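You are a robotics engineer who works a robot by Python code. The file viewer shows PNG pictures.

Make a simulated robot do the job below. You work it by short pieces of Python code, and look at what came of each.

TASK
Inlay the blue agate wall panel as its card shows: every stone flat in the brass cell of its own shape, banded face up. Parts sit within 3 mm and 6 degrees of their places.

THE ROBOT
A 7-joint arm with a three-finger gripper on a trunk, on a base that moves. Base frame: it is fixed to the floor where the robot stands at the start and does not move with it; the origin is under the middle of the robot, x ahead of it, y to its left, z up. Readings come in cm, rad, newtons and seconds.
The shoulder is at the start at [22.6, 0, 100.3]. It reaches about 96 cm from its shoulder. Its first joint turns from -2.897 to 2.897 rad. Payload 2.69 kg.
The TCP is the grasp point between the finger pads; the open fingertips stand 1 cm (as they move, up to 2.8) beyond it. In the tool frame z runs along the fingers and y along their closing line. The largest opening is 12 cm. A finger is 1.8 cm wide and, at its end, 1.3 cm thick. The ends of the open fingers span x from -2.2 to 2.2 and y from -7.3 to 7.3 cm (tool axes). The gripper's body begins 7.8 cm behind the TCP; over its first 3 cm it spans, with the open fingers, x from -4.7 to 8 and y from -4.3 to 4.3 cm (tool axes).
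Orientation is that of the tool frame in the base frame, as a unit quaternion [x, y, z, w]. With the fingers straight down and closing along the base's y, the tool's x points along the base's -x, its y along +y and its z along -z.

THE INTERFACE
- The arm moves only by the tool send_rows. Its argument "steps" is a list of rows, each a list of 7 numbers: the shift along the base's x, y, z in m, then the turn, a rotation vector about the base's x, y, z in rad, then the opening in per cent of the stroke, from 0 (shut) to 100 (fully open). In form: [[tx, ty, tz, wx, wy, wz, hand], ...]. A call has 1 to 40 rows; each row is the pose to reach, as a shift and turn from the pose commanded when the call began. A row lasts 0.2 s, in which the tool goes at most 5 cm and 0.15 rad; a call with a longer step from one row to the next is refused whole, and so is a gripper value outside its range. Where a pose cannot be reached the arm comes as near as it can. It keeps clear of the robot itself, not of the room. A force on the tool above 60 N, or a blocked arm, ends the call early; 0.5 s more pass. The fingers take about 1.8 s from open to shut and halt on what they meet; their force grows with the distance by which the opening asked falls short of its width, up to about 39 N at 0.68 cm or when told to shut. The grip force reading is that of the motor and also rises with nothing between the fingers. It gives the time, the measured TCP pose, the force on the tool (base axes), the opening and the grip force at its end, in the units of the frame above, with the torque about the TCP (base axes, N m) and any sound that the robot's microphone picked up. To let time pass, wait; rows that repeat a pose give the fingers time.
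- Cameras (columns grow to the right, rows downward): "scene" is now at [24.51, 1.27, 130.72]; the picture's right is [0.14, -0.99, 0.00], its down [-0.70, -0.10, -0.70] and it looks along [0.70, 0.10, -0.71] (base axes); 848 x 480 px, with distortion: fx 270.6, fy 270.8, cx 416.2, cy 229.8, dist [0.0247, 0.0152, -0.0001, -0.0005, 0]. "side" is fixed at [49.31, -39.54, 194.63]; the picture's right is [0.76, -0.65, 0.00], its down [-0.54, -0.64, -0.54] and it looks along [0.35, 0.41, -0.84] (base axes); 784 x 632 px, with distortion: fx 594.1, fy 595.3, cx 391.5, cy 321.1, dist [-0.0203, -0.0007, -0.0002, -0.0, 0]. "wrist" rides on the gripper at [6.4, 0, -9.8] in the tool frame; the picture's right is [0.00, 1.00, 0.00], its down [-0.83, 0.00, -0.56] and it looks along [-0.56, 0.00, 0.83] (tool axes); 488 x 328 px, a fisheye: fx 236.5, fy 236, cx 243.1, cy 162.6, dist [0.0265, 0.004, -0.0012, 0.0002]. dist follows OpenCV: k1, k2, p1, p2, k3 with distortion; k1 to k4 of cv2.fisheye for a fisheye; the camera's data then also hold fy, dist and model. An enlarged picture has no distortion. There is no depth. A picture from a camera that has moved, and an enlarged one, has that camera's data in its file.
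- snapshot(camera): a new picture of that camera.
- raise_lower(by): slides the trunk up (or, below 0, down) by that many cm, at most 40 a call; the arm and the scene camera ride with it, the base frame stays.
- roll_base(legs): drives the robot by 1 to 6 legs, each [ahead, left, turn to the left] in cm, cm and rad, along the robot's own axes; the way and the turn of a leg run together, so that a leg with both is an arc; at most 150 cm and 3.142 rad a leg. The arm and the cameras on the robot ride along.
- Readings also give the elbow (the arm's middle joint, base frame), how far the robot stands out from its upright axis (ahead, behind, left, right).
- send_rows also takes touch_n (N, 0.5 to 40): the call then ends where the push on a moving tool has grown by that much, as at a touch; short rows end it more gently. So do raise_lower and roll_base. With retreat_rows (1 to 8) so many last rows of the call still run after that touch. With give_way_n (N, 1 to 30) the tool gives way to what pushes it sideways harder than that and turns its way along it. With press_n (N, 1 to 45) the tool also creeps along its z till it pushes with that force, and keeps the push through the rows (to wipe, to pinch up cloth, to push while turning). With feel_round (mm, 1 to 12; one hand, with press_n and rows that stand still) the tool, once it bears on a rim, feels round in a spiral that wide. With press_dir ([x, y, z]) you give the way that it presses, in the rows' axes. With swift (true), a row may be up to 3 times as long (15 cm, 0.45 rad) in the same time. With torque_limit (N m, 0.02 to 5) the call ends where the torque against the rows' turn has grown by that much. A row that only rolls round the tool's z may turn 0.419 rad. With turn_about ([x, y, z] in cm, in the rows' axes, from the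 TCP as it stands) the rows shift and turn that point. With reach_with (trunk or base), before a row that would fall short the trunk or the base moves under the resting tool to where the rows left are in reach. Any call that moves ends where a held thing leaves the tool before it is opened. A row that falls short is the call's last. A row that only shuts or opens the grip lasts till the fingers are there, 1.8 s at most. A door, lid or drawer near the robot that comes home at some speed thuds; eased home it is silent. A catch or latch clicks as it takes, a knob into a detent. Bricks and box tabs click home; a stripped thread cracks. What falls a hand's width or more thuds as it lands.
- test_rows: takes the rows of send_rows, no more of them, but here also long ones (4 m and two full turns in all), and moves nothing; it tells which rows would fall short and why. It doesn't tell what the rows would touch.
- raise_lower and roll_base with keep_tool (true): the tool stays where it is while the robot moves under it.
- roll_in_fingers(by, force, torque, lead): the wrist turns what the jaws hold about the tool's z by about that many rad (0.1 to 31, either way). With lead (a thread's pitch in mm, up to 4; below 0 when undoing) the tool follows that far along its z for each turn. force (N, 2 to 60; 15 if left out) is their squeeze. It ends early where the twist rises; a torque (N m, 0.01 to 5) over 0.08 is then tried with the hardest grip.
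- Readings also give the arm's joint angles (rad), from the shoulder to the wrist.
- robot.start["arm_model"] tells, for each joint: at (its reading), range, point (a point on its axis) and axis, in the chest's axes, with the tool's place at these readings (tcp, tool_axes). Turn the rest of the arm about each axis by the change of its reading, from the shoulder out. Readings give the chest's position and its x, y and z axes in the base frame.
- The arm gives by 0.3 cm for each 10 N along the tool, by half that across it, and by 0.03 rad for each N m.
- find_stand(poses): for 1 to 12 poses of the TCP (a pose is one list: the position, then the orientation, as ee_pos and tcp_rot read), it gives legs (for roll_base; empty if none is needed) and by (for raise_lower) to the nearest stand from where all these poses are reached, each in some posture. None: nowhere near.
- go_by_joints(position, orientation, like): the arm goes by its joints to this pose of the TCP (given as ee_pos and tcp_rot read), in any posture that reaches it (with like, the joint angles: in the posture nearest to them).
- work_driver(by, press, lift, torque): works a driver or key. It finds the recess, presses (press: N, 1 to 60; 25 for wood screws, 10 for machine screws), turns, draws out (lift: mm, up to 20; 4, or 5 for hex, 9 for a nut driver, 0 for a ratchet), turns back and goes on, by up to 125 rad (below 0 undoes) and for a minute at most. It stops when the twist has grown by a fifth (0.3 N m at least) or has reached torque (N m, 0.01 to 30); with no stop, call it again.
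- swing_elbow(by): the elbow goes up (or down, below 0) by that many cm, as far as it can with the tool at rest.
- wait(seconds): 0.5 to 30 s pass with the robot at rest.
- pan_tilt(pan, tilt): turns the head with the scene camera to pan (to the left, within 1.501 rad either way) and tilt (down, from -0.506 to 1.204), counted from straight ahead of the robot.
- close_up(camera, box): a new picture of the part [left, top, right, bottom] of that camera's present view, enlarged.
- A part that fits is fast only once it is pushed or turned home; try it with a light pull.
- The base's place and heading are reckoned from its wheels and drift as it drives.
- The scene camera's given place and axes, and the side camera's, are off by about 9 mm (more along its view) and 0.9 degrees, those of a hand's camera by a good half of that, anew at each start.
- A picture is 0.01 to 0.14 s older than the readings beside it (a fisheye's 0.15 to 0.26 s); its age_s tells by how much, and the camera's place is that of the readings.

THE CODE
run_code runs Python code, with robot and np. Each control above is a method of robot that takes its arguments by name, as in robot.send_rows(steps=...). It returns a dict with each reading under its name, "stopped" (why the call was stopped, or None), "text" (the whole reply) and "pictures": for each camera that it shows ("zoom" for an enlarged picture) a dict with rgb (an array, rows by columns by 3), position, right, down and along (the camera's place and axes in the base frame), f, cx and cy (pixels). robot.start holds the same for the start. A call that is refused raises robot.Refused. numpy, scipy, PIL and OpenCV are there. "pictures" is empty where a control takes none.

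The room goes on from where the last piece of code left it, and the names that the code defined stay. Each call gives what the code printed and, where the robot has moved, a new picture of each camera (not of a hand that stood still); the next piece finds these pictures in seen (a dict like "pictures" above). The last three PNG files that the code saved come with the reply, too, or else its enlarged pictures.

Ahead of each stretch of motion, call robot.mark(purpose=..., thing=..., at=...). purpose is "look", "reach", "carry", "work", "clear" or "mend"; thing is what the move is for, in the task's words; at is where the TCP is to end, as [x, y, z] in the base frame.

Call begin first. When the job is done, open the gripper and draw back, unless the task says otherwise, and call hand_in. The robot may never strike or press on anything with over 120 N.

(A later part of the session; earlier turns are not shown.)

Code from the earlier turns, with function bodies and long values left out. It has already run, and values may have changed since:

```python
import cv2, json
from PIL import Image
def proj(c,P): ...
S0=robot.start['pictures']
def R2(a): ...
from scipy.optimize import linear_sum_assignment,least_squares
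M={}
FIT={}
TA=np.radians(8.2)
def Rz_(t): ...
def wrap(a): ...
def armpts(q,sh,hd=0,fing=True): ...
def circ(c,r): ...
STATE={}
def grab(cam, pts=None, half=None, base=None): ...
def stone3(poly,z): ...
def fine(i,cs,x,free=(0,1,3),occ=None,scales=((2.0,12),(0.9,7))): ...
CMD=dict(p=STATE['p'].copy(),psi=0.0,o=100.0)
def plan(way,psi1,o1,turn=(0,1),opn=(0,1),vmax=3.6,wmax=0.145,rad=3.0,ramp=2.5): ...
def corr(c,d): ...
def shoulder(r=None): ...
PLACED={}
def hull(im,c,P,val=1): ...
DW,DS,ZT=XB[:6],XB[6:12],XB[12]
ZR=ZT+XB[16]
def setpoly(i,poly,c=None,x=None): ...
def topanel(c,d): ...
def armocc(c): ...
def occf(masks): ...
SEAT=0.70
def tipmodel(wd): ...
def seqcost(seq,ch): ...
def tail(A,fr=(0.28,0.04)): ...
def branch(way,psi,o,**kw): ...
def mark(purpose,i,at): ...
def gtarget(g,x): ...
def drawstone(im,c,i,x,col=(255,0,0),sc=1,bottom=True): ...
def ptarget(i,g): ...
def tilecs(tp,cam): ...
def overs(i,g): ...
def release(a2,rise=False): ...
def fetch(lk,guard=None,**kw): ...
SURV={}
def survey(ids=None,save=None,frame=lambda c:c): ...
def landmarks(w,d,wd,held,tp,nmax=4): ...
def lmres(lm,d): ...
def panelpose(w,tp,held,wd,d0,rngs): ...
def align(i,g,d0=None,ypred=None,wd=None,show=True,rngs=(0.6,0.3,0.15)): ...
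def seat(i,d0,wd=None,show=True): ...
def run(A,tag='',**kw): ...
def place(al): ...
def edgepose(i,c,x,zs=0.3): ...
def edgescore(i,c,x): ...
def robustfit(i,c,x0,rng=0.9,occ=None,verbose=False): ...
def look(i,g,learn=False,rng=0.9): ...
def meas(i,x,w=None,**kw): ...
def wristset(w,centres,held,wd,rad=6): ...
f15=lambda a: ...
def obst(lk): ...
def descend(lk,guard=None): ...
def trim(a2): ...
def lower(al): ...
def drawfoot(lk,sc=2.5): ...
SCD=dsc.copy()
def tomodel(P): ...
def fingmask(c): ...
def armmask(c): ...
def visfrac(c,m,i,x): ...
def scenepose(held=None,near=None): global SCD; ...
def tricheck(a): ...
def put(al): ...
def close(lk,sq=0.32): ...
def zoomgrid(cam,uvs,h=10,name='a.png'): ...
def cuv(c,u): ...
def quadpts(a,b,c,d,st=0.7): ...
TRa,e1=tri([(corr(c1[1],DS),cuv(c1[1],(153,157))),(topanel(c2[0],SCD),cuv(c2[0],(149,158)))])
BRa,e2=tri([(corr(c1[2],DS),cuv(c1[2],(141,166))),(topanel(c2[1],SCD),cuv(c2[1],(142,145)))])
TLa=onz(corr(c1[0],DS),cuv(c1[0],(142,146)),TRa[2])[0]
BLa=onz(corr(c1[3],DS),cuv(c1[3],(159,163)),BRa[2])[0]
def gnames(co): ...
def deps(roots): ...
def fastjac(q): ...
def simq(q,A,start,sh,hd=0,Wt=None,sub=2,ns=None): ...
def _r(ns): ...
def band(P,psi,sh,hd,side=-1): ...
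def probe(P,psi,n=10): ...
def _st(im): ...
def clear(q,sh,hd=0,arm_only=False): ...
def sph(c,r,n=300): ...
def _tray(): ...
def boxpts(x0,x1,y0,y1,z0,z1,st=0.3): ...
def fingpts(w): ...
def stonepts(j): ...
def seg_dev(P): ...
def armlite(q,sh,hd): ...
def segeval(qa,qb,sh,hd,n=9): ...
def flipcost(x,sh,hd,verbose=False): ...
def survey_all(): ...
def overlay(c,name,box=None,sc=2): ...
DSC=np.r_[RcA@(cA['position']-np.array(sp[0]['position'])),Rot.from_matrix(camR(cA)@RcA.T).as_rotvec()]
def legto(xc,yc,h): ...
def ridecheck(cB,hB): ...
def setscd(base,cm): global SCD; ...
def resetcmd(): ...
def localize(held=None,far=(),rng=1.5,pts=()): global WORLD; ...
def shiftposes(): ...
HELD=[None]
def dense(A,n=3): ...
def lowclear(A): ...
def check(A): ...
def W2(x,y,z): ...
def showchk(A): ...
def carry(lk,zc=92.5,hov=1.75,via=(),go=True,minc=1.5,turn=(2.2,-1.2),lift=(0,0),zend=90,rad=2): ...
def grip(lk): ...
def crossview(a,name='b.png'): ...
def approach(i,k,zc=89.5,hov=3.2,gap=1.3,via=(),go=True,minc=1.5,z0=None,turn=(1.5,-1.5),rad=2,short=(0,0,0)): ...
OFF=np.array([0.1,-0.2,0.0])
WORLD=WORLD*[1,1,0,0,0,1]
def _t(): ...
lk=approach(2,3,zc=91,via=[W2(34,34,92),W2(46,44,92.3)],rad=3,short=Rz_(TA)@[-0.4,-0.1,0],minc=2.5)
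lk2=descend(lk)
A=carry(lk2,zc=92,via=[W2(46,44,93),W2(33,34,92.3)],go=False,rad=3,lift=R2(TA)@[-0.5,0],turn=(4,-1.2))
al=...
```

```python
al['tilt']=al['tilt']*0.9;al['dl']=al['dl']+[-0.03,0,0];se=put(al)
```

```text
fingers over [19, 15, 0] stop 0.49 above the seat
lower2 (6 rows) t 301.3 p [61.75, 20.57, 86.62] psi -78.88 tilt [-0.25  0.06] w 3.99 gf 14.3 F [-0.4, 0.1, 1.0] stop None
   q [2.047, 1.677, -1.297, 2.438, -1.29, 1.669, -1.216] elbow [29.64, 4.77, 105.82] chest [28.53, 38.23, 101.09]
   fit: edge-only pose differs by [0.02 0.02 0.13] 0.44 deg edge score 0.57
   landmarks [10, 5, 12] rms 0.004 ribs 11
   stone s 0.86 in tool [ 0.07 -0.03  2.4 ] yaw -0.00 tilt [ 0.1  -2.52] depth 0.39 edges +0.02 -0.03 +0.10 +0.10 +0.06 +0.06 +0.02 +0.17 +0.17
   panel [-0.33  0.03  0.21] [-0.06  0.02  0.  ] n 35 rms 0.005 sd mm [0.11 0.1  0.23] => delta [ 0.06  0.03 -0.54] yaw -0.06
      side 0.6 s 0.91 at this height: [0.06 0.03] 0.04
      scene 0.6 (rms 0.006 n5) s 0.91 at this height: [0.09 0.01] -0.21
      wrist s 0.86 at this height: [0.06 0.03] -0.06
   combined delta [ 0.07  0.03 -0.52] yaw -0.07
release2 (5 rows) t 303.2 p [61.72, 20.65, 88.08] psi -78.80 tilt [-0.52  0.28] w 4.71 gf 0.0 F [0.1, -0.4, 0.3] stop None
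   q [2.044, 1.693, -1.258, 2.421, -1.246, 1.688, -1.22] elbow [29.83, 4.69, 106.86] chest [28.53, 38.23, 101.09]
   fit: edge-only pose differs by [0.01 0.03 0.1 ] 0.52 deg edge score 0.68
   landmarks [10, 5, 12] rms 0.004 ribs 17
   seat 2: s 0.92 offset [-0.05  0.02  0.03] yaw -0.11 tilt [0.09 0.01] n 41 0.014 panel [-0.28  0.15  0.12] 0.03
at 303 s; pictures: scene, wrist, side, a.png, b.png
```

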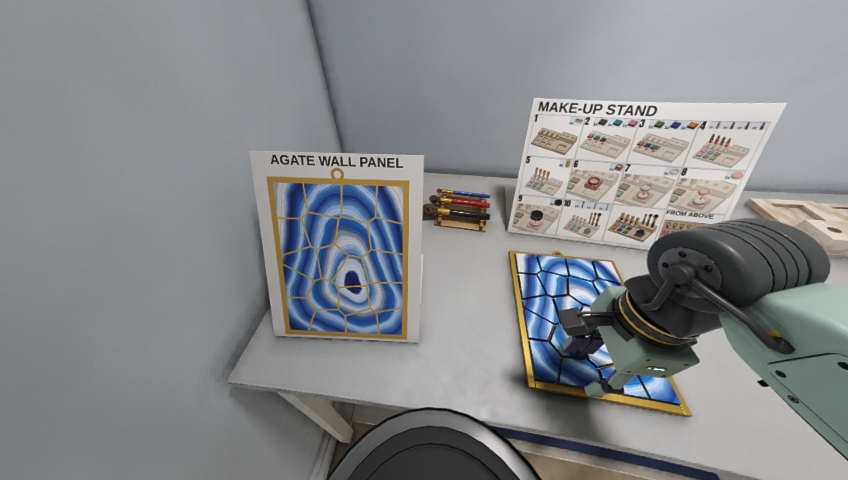

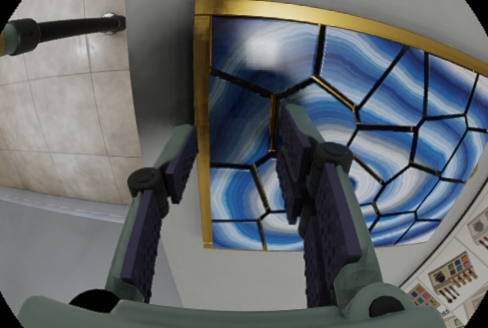

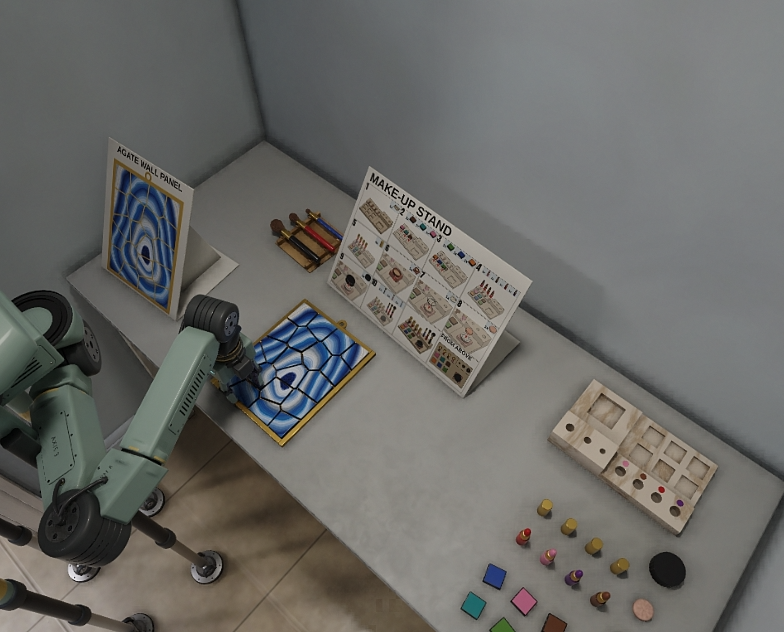

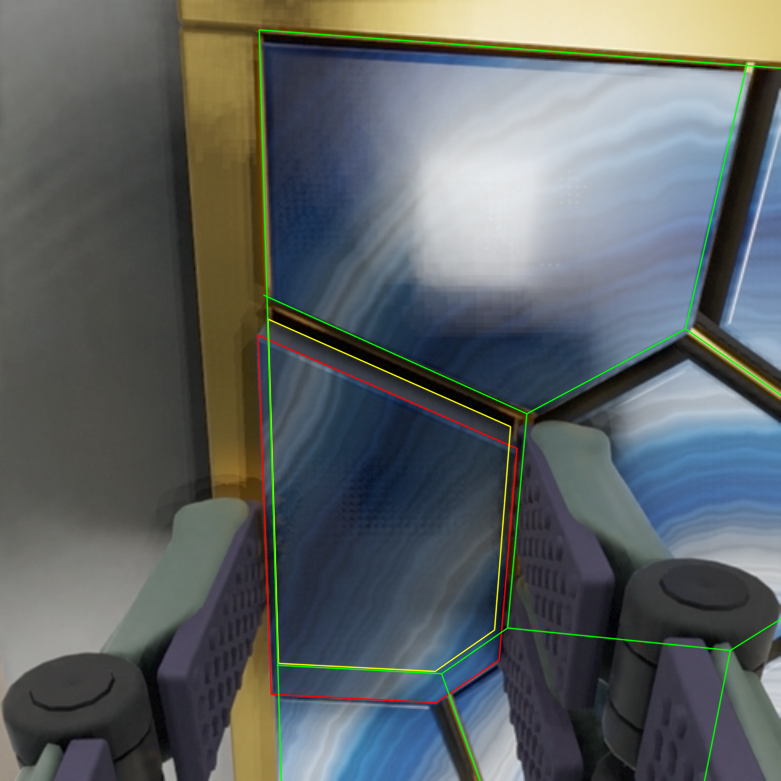

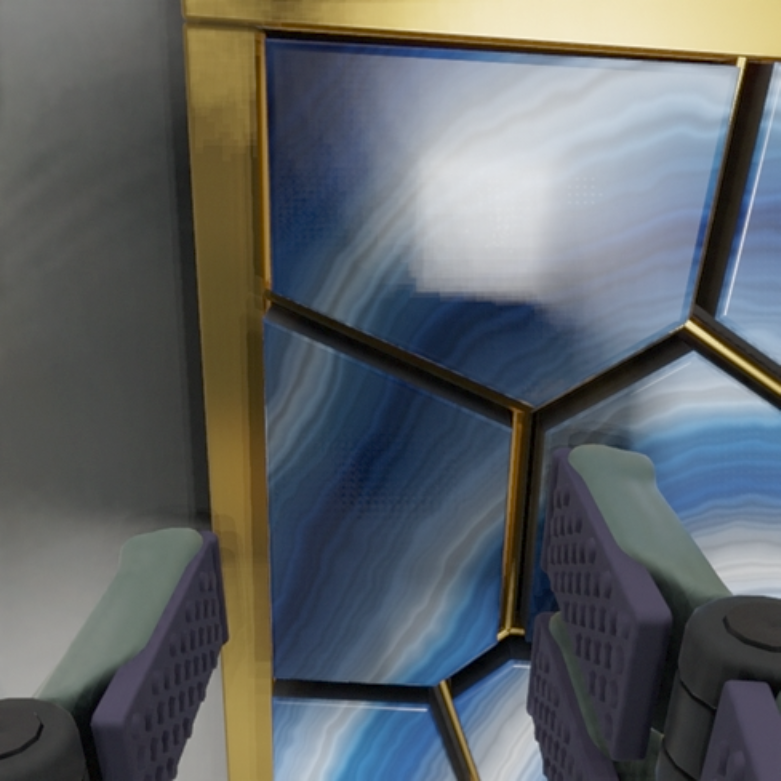

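```python
HELD[0]=None
def _t():
    sh,hd=shoulder();sdc=corr(S0['side'],DS);scc=topanel(robot.snapshot(camera='scene')['pictures']['scene'],SCD);best=None
    Pp=np.vstack([stone3(FIT[i][:2]+circ(0,2.5),ZR+.7) for i in range(20)])
    for P in([16,-2,97],[20,-6,98],[14,-8,98],[22,0,99],[20,-12,97],[12,0,98]):
        A=plan([[*CMD['p'][:2],92],W2(*P)],CMD['psi'],100,opn=(2,1),rad=3,ramp=1.5);Q=simq(STATE['r']['joint angles'],A,np.r_[CMD['p'],CMD['psi']],sh-OFF,hd);hid=[]
        for c in(sdc,scc):
            m=np.zeros(c['rgb'].shape[:2],np.uint8)
            for p in armpts(Q[-1],sh,hd):
                p=tomodel(p);p=p[(p-c['position'])@c['along']>1]
                if len(p)>3: hull(m,c,p)
            uv=proj(c,Pp).round().astype(int);hid.append(m[uv[:,1],uv[:,0]].astype(bool).mean())
        print(P,len(A),np.round(hid,2),Q[-1],Q[:,0].max().round(2))
        if Q[:,0].max()<2.1 and(best is None or sum(hid)+0.003*len(A)<best[0]): best=(sum(hid)+0.003*len(A),A)
    return best[1]
A=_t();cl=check(A);assert cl[0]>5
robot.mark(purpose='clear',thing='the finished agate wall panel',at=[float(v) for v in A[-1,:3]]);r=run(A,'withdraw')
```

```text
[16, -2, 97] 9 [0.84 0.  ] [ 1.88  1.88 -1.36  1.63 -1.24  1.75 -1.81] 2.05
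[20, -6, 98] 10 [0.7 0. ] [ 1.72  1.91 -1.43  1.38 -1.26  1.77 -1.92] 2.05
[14, -8, 98] 10 [0.6 0. ] [ 1.86  1.91 -1.41  1.44 -1.25  1.77 -2.  ] 2.05
[22, 0, 99] 9 [0.78 0.  ] [ 1.71  1.92 -1.37  1.53 -1.22  1.77 -1.75] 2.05
[20, -12, 97] 12 [0.39 0.  ] [ 1.64  1.89 -1.5   1.13 -1.3   1.76 -2.1 ] 2.05
[12, 0, 98] 9 [0.79 0.  ] [ 2.    1.9  -1.3   1.76 -1.19  1.76 -1.8 ] 2.06
   pred q [ 1.64  1.9  -1.52  1.13 -1.29  1.76 -2.1 ] min card 18.2 wall 41.3 tray 29.4 q1max 2.05 limits [0.81 0.26 1.05 0.14 1.57 0.25 0.9 ] | every row is in reach
withdraw (12 rows) t 306.0 p [76.33, -9.0, 97.04] psi -79.12 tilt [-0.79  0.66] w 12.01 gf 0.1 F [0.7, 0.5, 0.4] stop None
   q [1.611, 1.834, -1.41, 1.103, -1.396, 1.845, -2.093] elbow [44.99, 5.12, 110.71] chest [28.63, 38.24, 100.85]
at 306 s; pictures: scene, wrist, side
```

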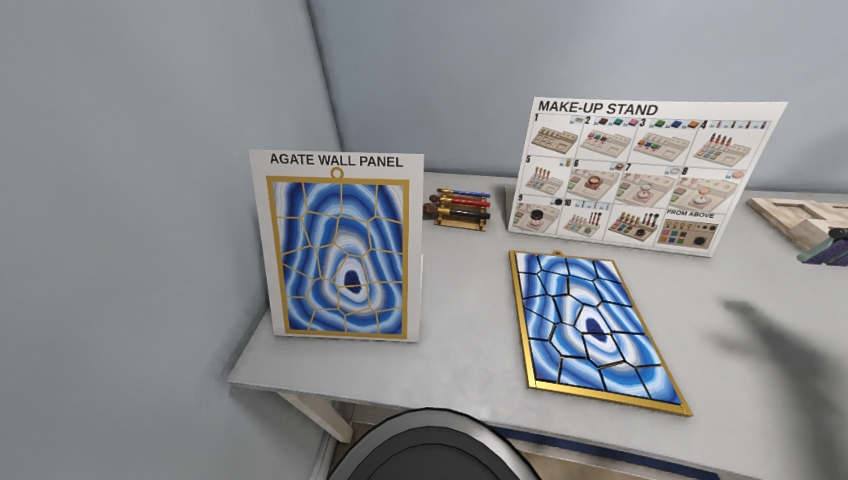

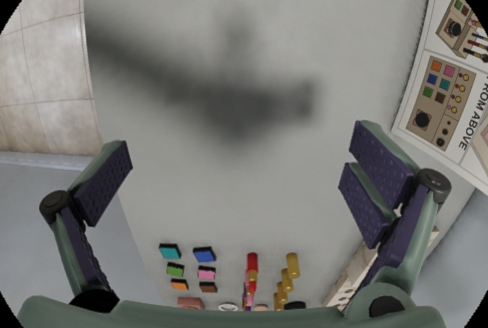

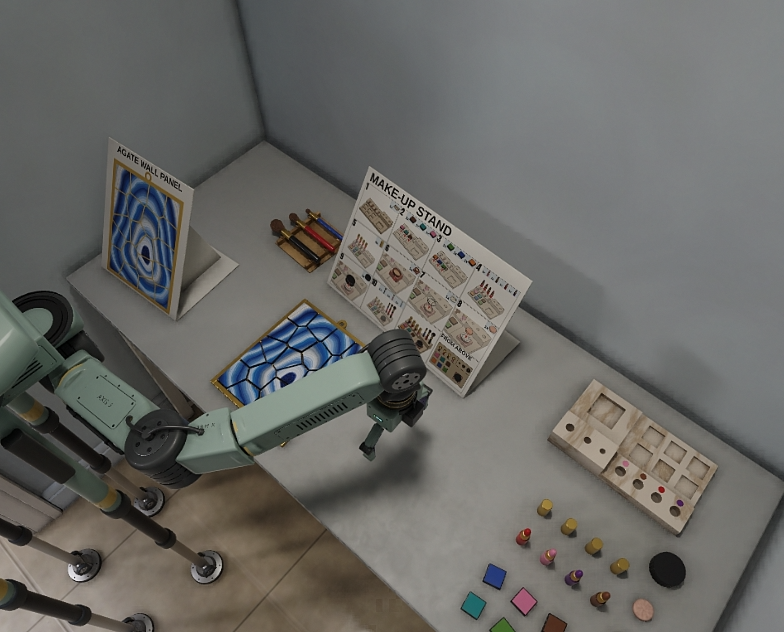

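```python
survey();base=localize(rng=0.5);WORLDF=WORLD.copy();bm=topanel(corr(base,DSC),WORLDF);cs_=corr(S0['side'],DS)
def _t():
    rows=[]
    for i in range(20):
        xr=SURV.get(i,PLACED[i]);c=topanel(corr(grab('scene',stone3(xr[:2]+circ(0,5),xr[2]),base=bm),DSC),WORLDF);x,s=fine(i,c,xr);x6,s6=fine(i,c,np.r_[x[:4],0,0],free=(0,1,3,4,5),scales=((0.9,7),))
        def res(y):
            r=[]
            for cc,xx in((c,x),(cs_,xr)): dv=xx[:3]-cc['position'];r+=list(xx[:2]+dv[:2]/dv[2]*(y[2]-xx[2])-y[:2])
            return r
        y=least_squares(res,xr[:3]).x;rows.append([i,M[i],*(10*(y[:2]-FIT[i][:2])),10*(y[2]-ZR-SEAT),np.degrees(wrap(x[3]-FIT[i][2])),*np.degrees(x6[4:6]),s])
    print('stone cell dx dy dz(mm) yaw tiltx tilty score');print(np.round(np.array(sorted(rows,key=lambda r:r[1])),2))
_t()
def rect(c,a,b,c_,d,W=480,H=660):
    u,v=np.meshgrid(np.linspace(0,1,W),np.linspace(0,1,H));u=u[...,None];v=v[...,None];P=(a*(1-u)+b*u)*(1-v)+(d*(1-u)+c_*u)*v;uv=proj(c,P.reshape(-1,3)).reshape(H,W,2).astype(np.float32);return cv2.remap(c['rgb'],uv[...,0],uv[...,1],cv2.INTER_CUBIC)
zp=topanel(corr(robot.close_up(camera='scene',box=[490,235,705,425])['pictures']['zoom'],DSC),WORLDF);zc_=topanel(corr(robot.close_up(camera='scene',box=[235,140,435,350])['pictures']['zoom'],DSC),WORLDF)
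ux=np.r_[R2(np.radians(8.2))@[1,0],0];uy=np.r_[R2(np.radians(8.2))@[0,1],0];pc_=np.r_[np.mean([FIT[i][:2] for i in range(20)],0),ZR+SEAT]+ux*1.5
Image.fromarray(np.hstack([rect(zc_,TLa,TRa,BRa,BLa,535,660),rect(zp,pc_+ux*17+uy*13,pc_+ux*17-uy*13,pc_-ux*17-uy*13,pc_-ux*17+uy*13,505,660)])).save('a.png')
now=robot.snapshot(camera='side')['pictures']['side']['rgb'];Image.fromarray(np.hstack([S0['side']['rgb'],now])).save('b.png')
Image.fromarray(zp['rgb']).save('c.png')
```

```text
survey 19:(+0.08 -0.03 +0.6 s0.99) 10:(+0.06 +0.06 -0.3 s0.99) 9:(+0.08 +0.06 +0.3 s0.99) 6:(-0.06 -0.04 -0.1 s0.99) 16:(+0.00 -0.01 -0.3 s0.99) 11:(+0.04 -0.00 -0.9 s0.97) 7:(+0.03 +0.02 +0.5 s0.99) 12:(-0.08 +0.06 +0.2 s0.97) 14:(-0.01 -0.04 -0.3 s0.99) 1:(+0.06 -0.00 -1.2 s0.98) 3:(+0.01 +0.01 -0.1 s0.98) 0:(+0.04 -0.00 +0.3 s0.99) 2:(-0.05 +0.02 -0.0 s0.99)
[19, 10, 8, 13, 9, 6, 16, 18, 15, 17, 11, 7, 12, 14, 4, 5, 1, 3, 0, 2] rms 0.014 WORLD [-0.27  0.03  0.22] [-0.2   0.04 -0.03]
[19, 10, 8, 13, 9, 6, 16, 18, 15, 17, 11, 7, 12, 14, 4, 5, 1, 3, 0, 2] rms 0.009 WORLD [-0.28  0.04  0.24] [-0.23  0.02 -0.04]
stone cell dx dy dz(mm) yaw tiltx tilty score
[[ 7.    0.    0.41  0.36 -0.21  0.61  0.14 -0.45  0.99]
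 [11.    1.    0.54  0.09 -0.12 -0.87  0.06  0.11  0.98]
 [ 3.    2.    0.11  0.12  0.02 -0.19  0.   -0.49  0.98]
 [17.    3.    0.93 -0.37  0.13  0.36  0.08 -0.01  0.99]
 [ 6.    4.   -0.53 -0.28 -0.15 -0.1  -0.6   0.17  0.99]
 [ 9.    5.    0.83  0.62 -0.02  0.28  0.53 -0.39  1.  ]
 [ 1.    6.    0.52 -0.12  0.17 -1.21  0.06 -0.16  0.99]
 [ 4.    7.    0.93 -0.27 -0.    0.22 -0.02 -0.17  0.99]
 [12.    8.   -0.81  0.58 -0.06  0.15  0.15 -0.6   0.99]
 [14.    9.   -0.13 -0.46 -0.03 -0.28  0.29 -0.16  1.  ]
 [16.   10.   -0.   -0.15 -0.   -0.37  0.49 -0.05  0.99]
 [ 8.   11.   -0.2   1.    0.1   0.13 -0.21 -0.    1.  ]
 [10.   12.    0.65  0.64 -0.09 -0.27  0.54 -0.22  0.99]
 [19.   13.    0.74 -0.3   0.06  0.62  0.16  0.12  0.99]
 [15.   14.    0.09 -0.19  0.04  0.43  0.33 -0.16  1.  ]
 [13.   15.   -0.26 -0.17 -0.06  0.02  0.23  0.05  0.99]
 [ 0.   16.    0.48 -0.06  0.05  0.39  0.32 -0.46  0.99]
 [ 2.   17.   -0.55  0.11  0.11  0.02 -0.22 -0.46  0.99]
 [ 5.   18.   -0.71 -0.37  0.01  0.66 -0.27 -0.03  0.99]
 [18.   19.   -0.31  0.61  0.01  0.08  0.68 -0.21  0.97]]
at 306 s; pictures: a.png, b.png, c.png
```

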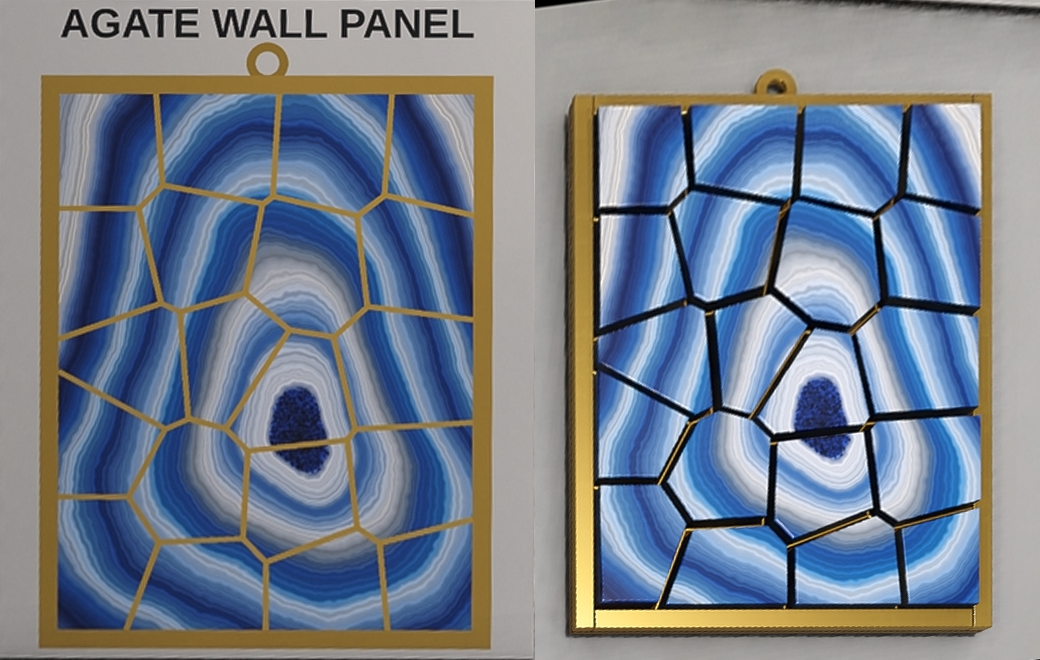

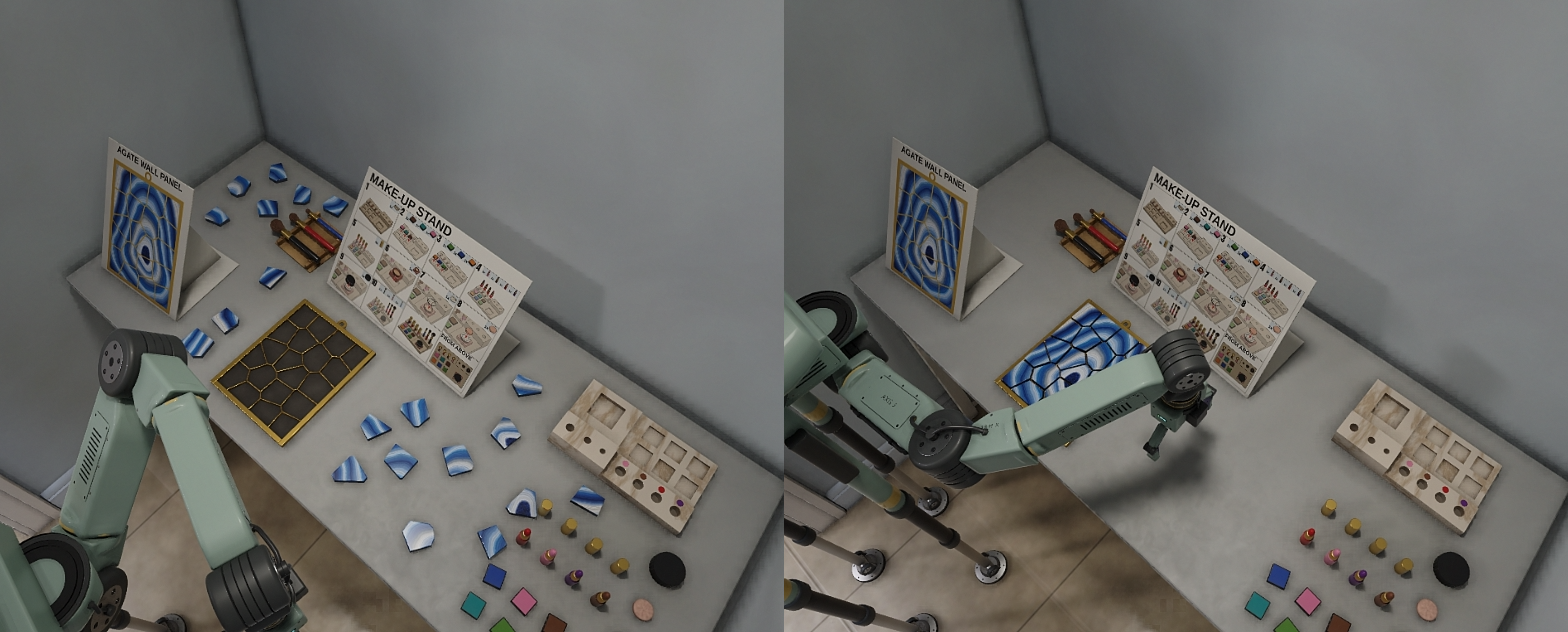

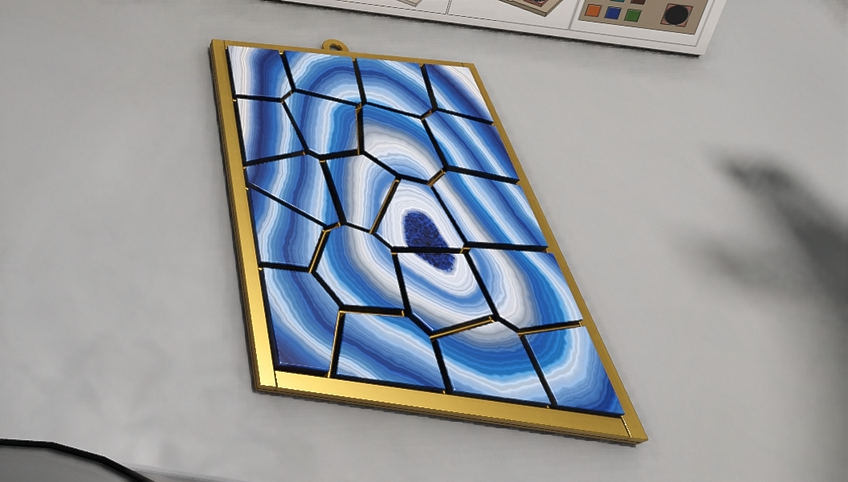

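Request:
hand_in()

```text
Handed in.
```

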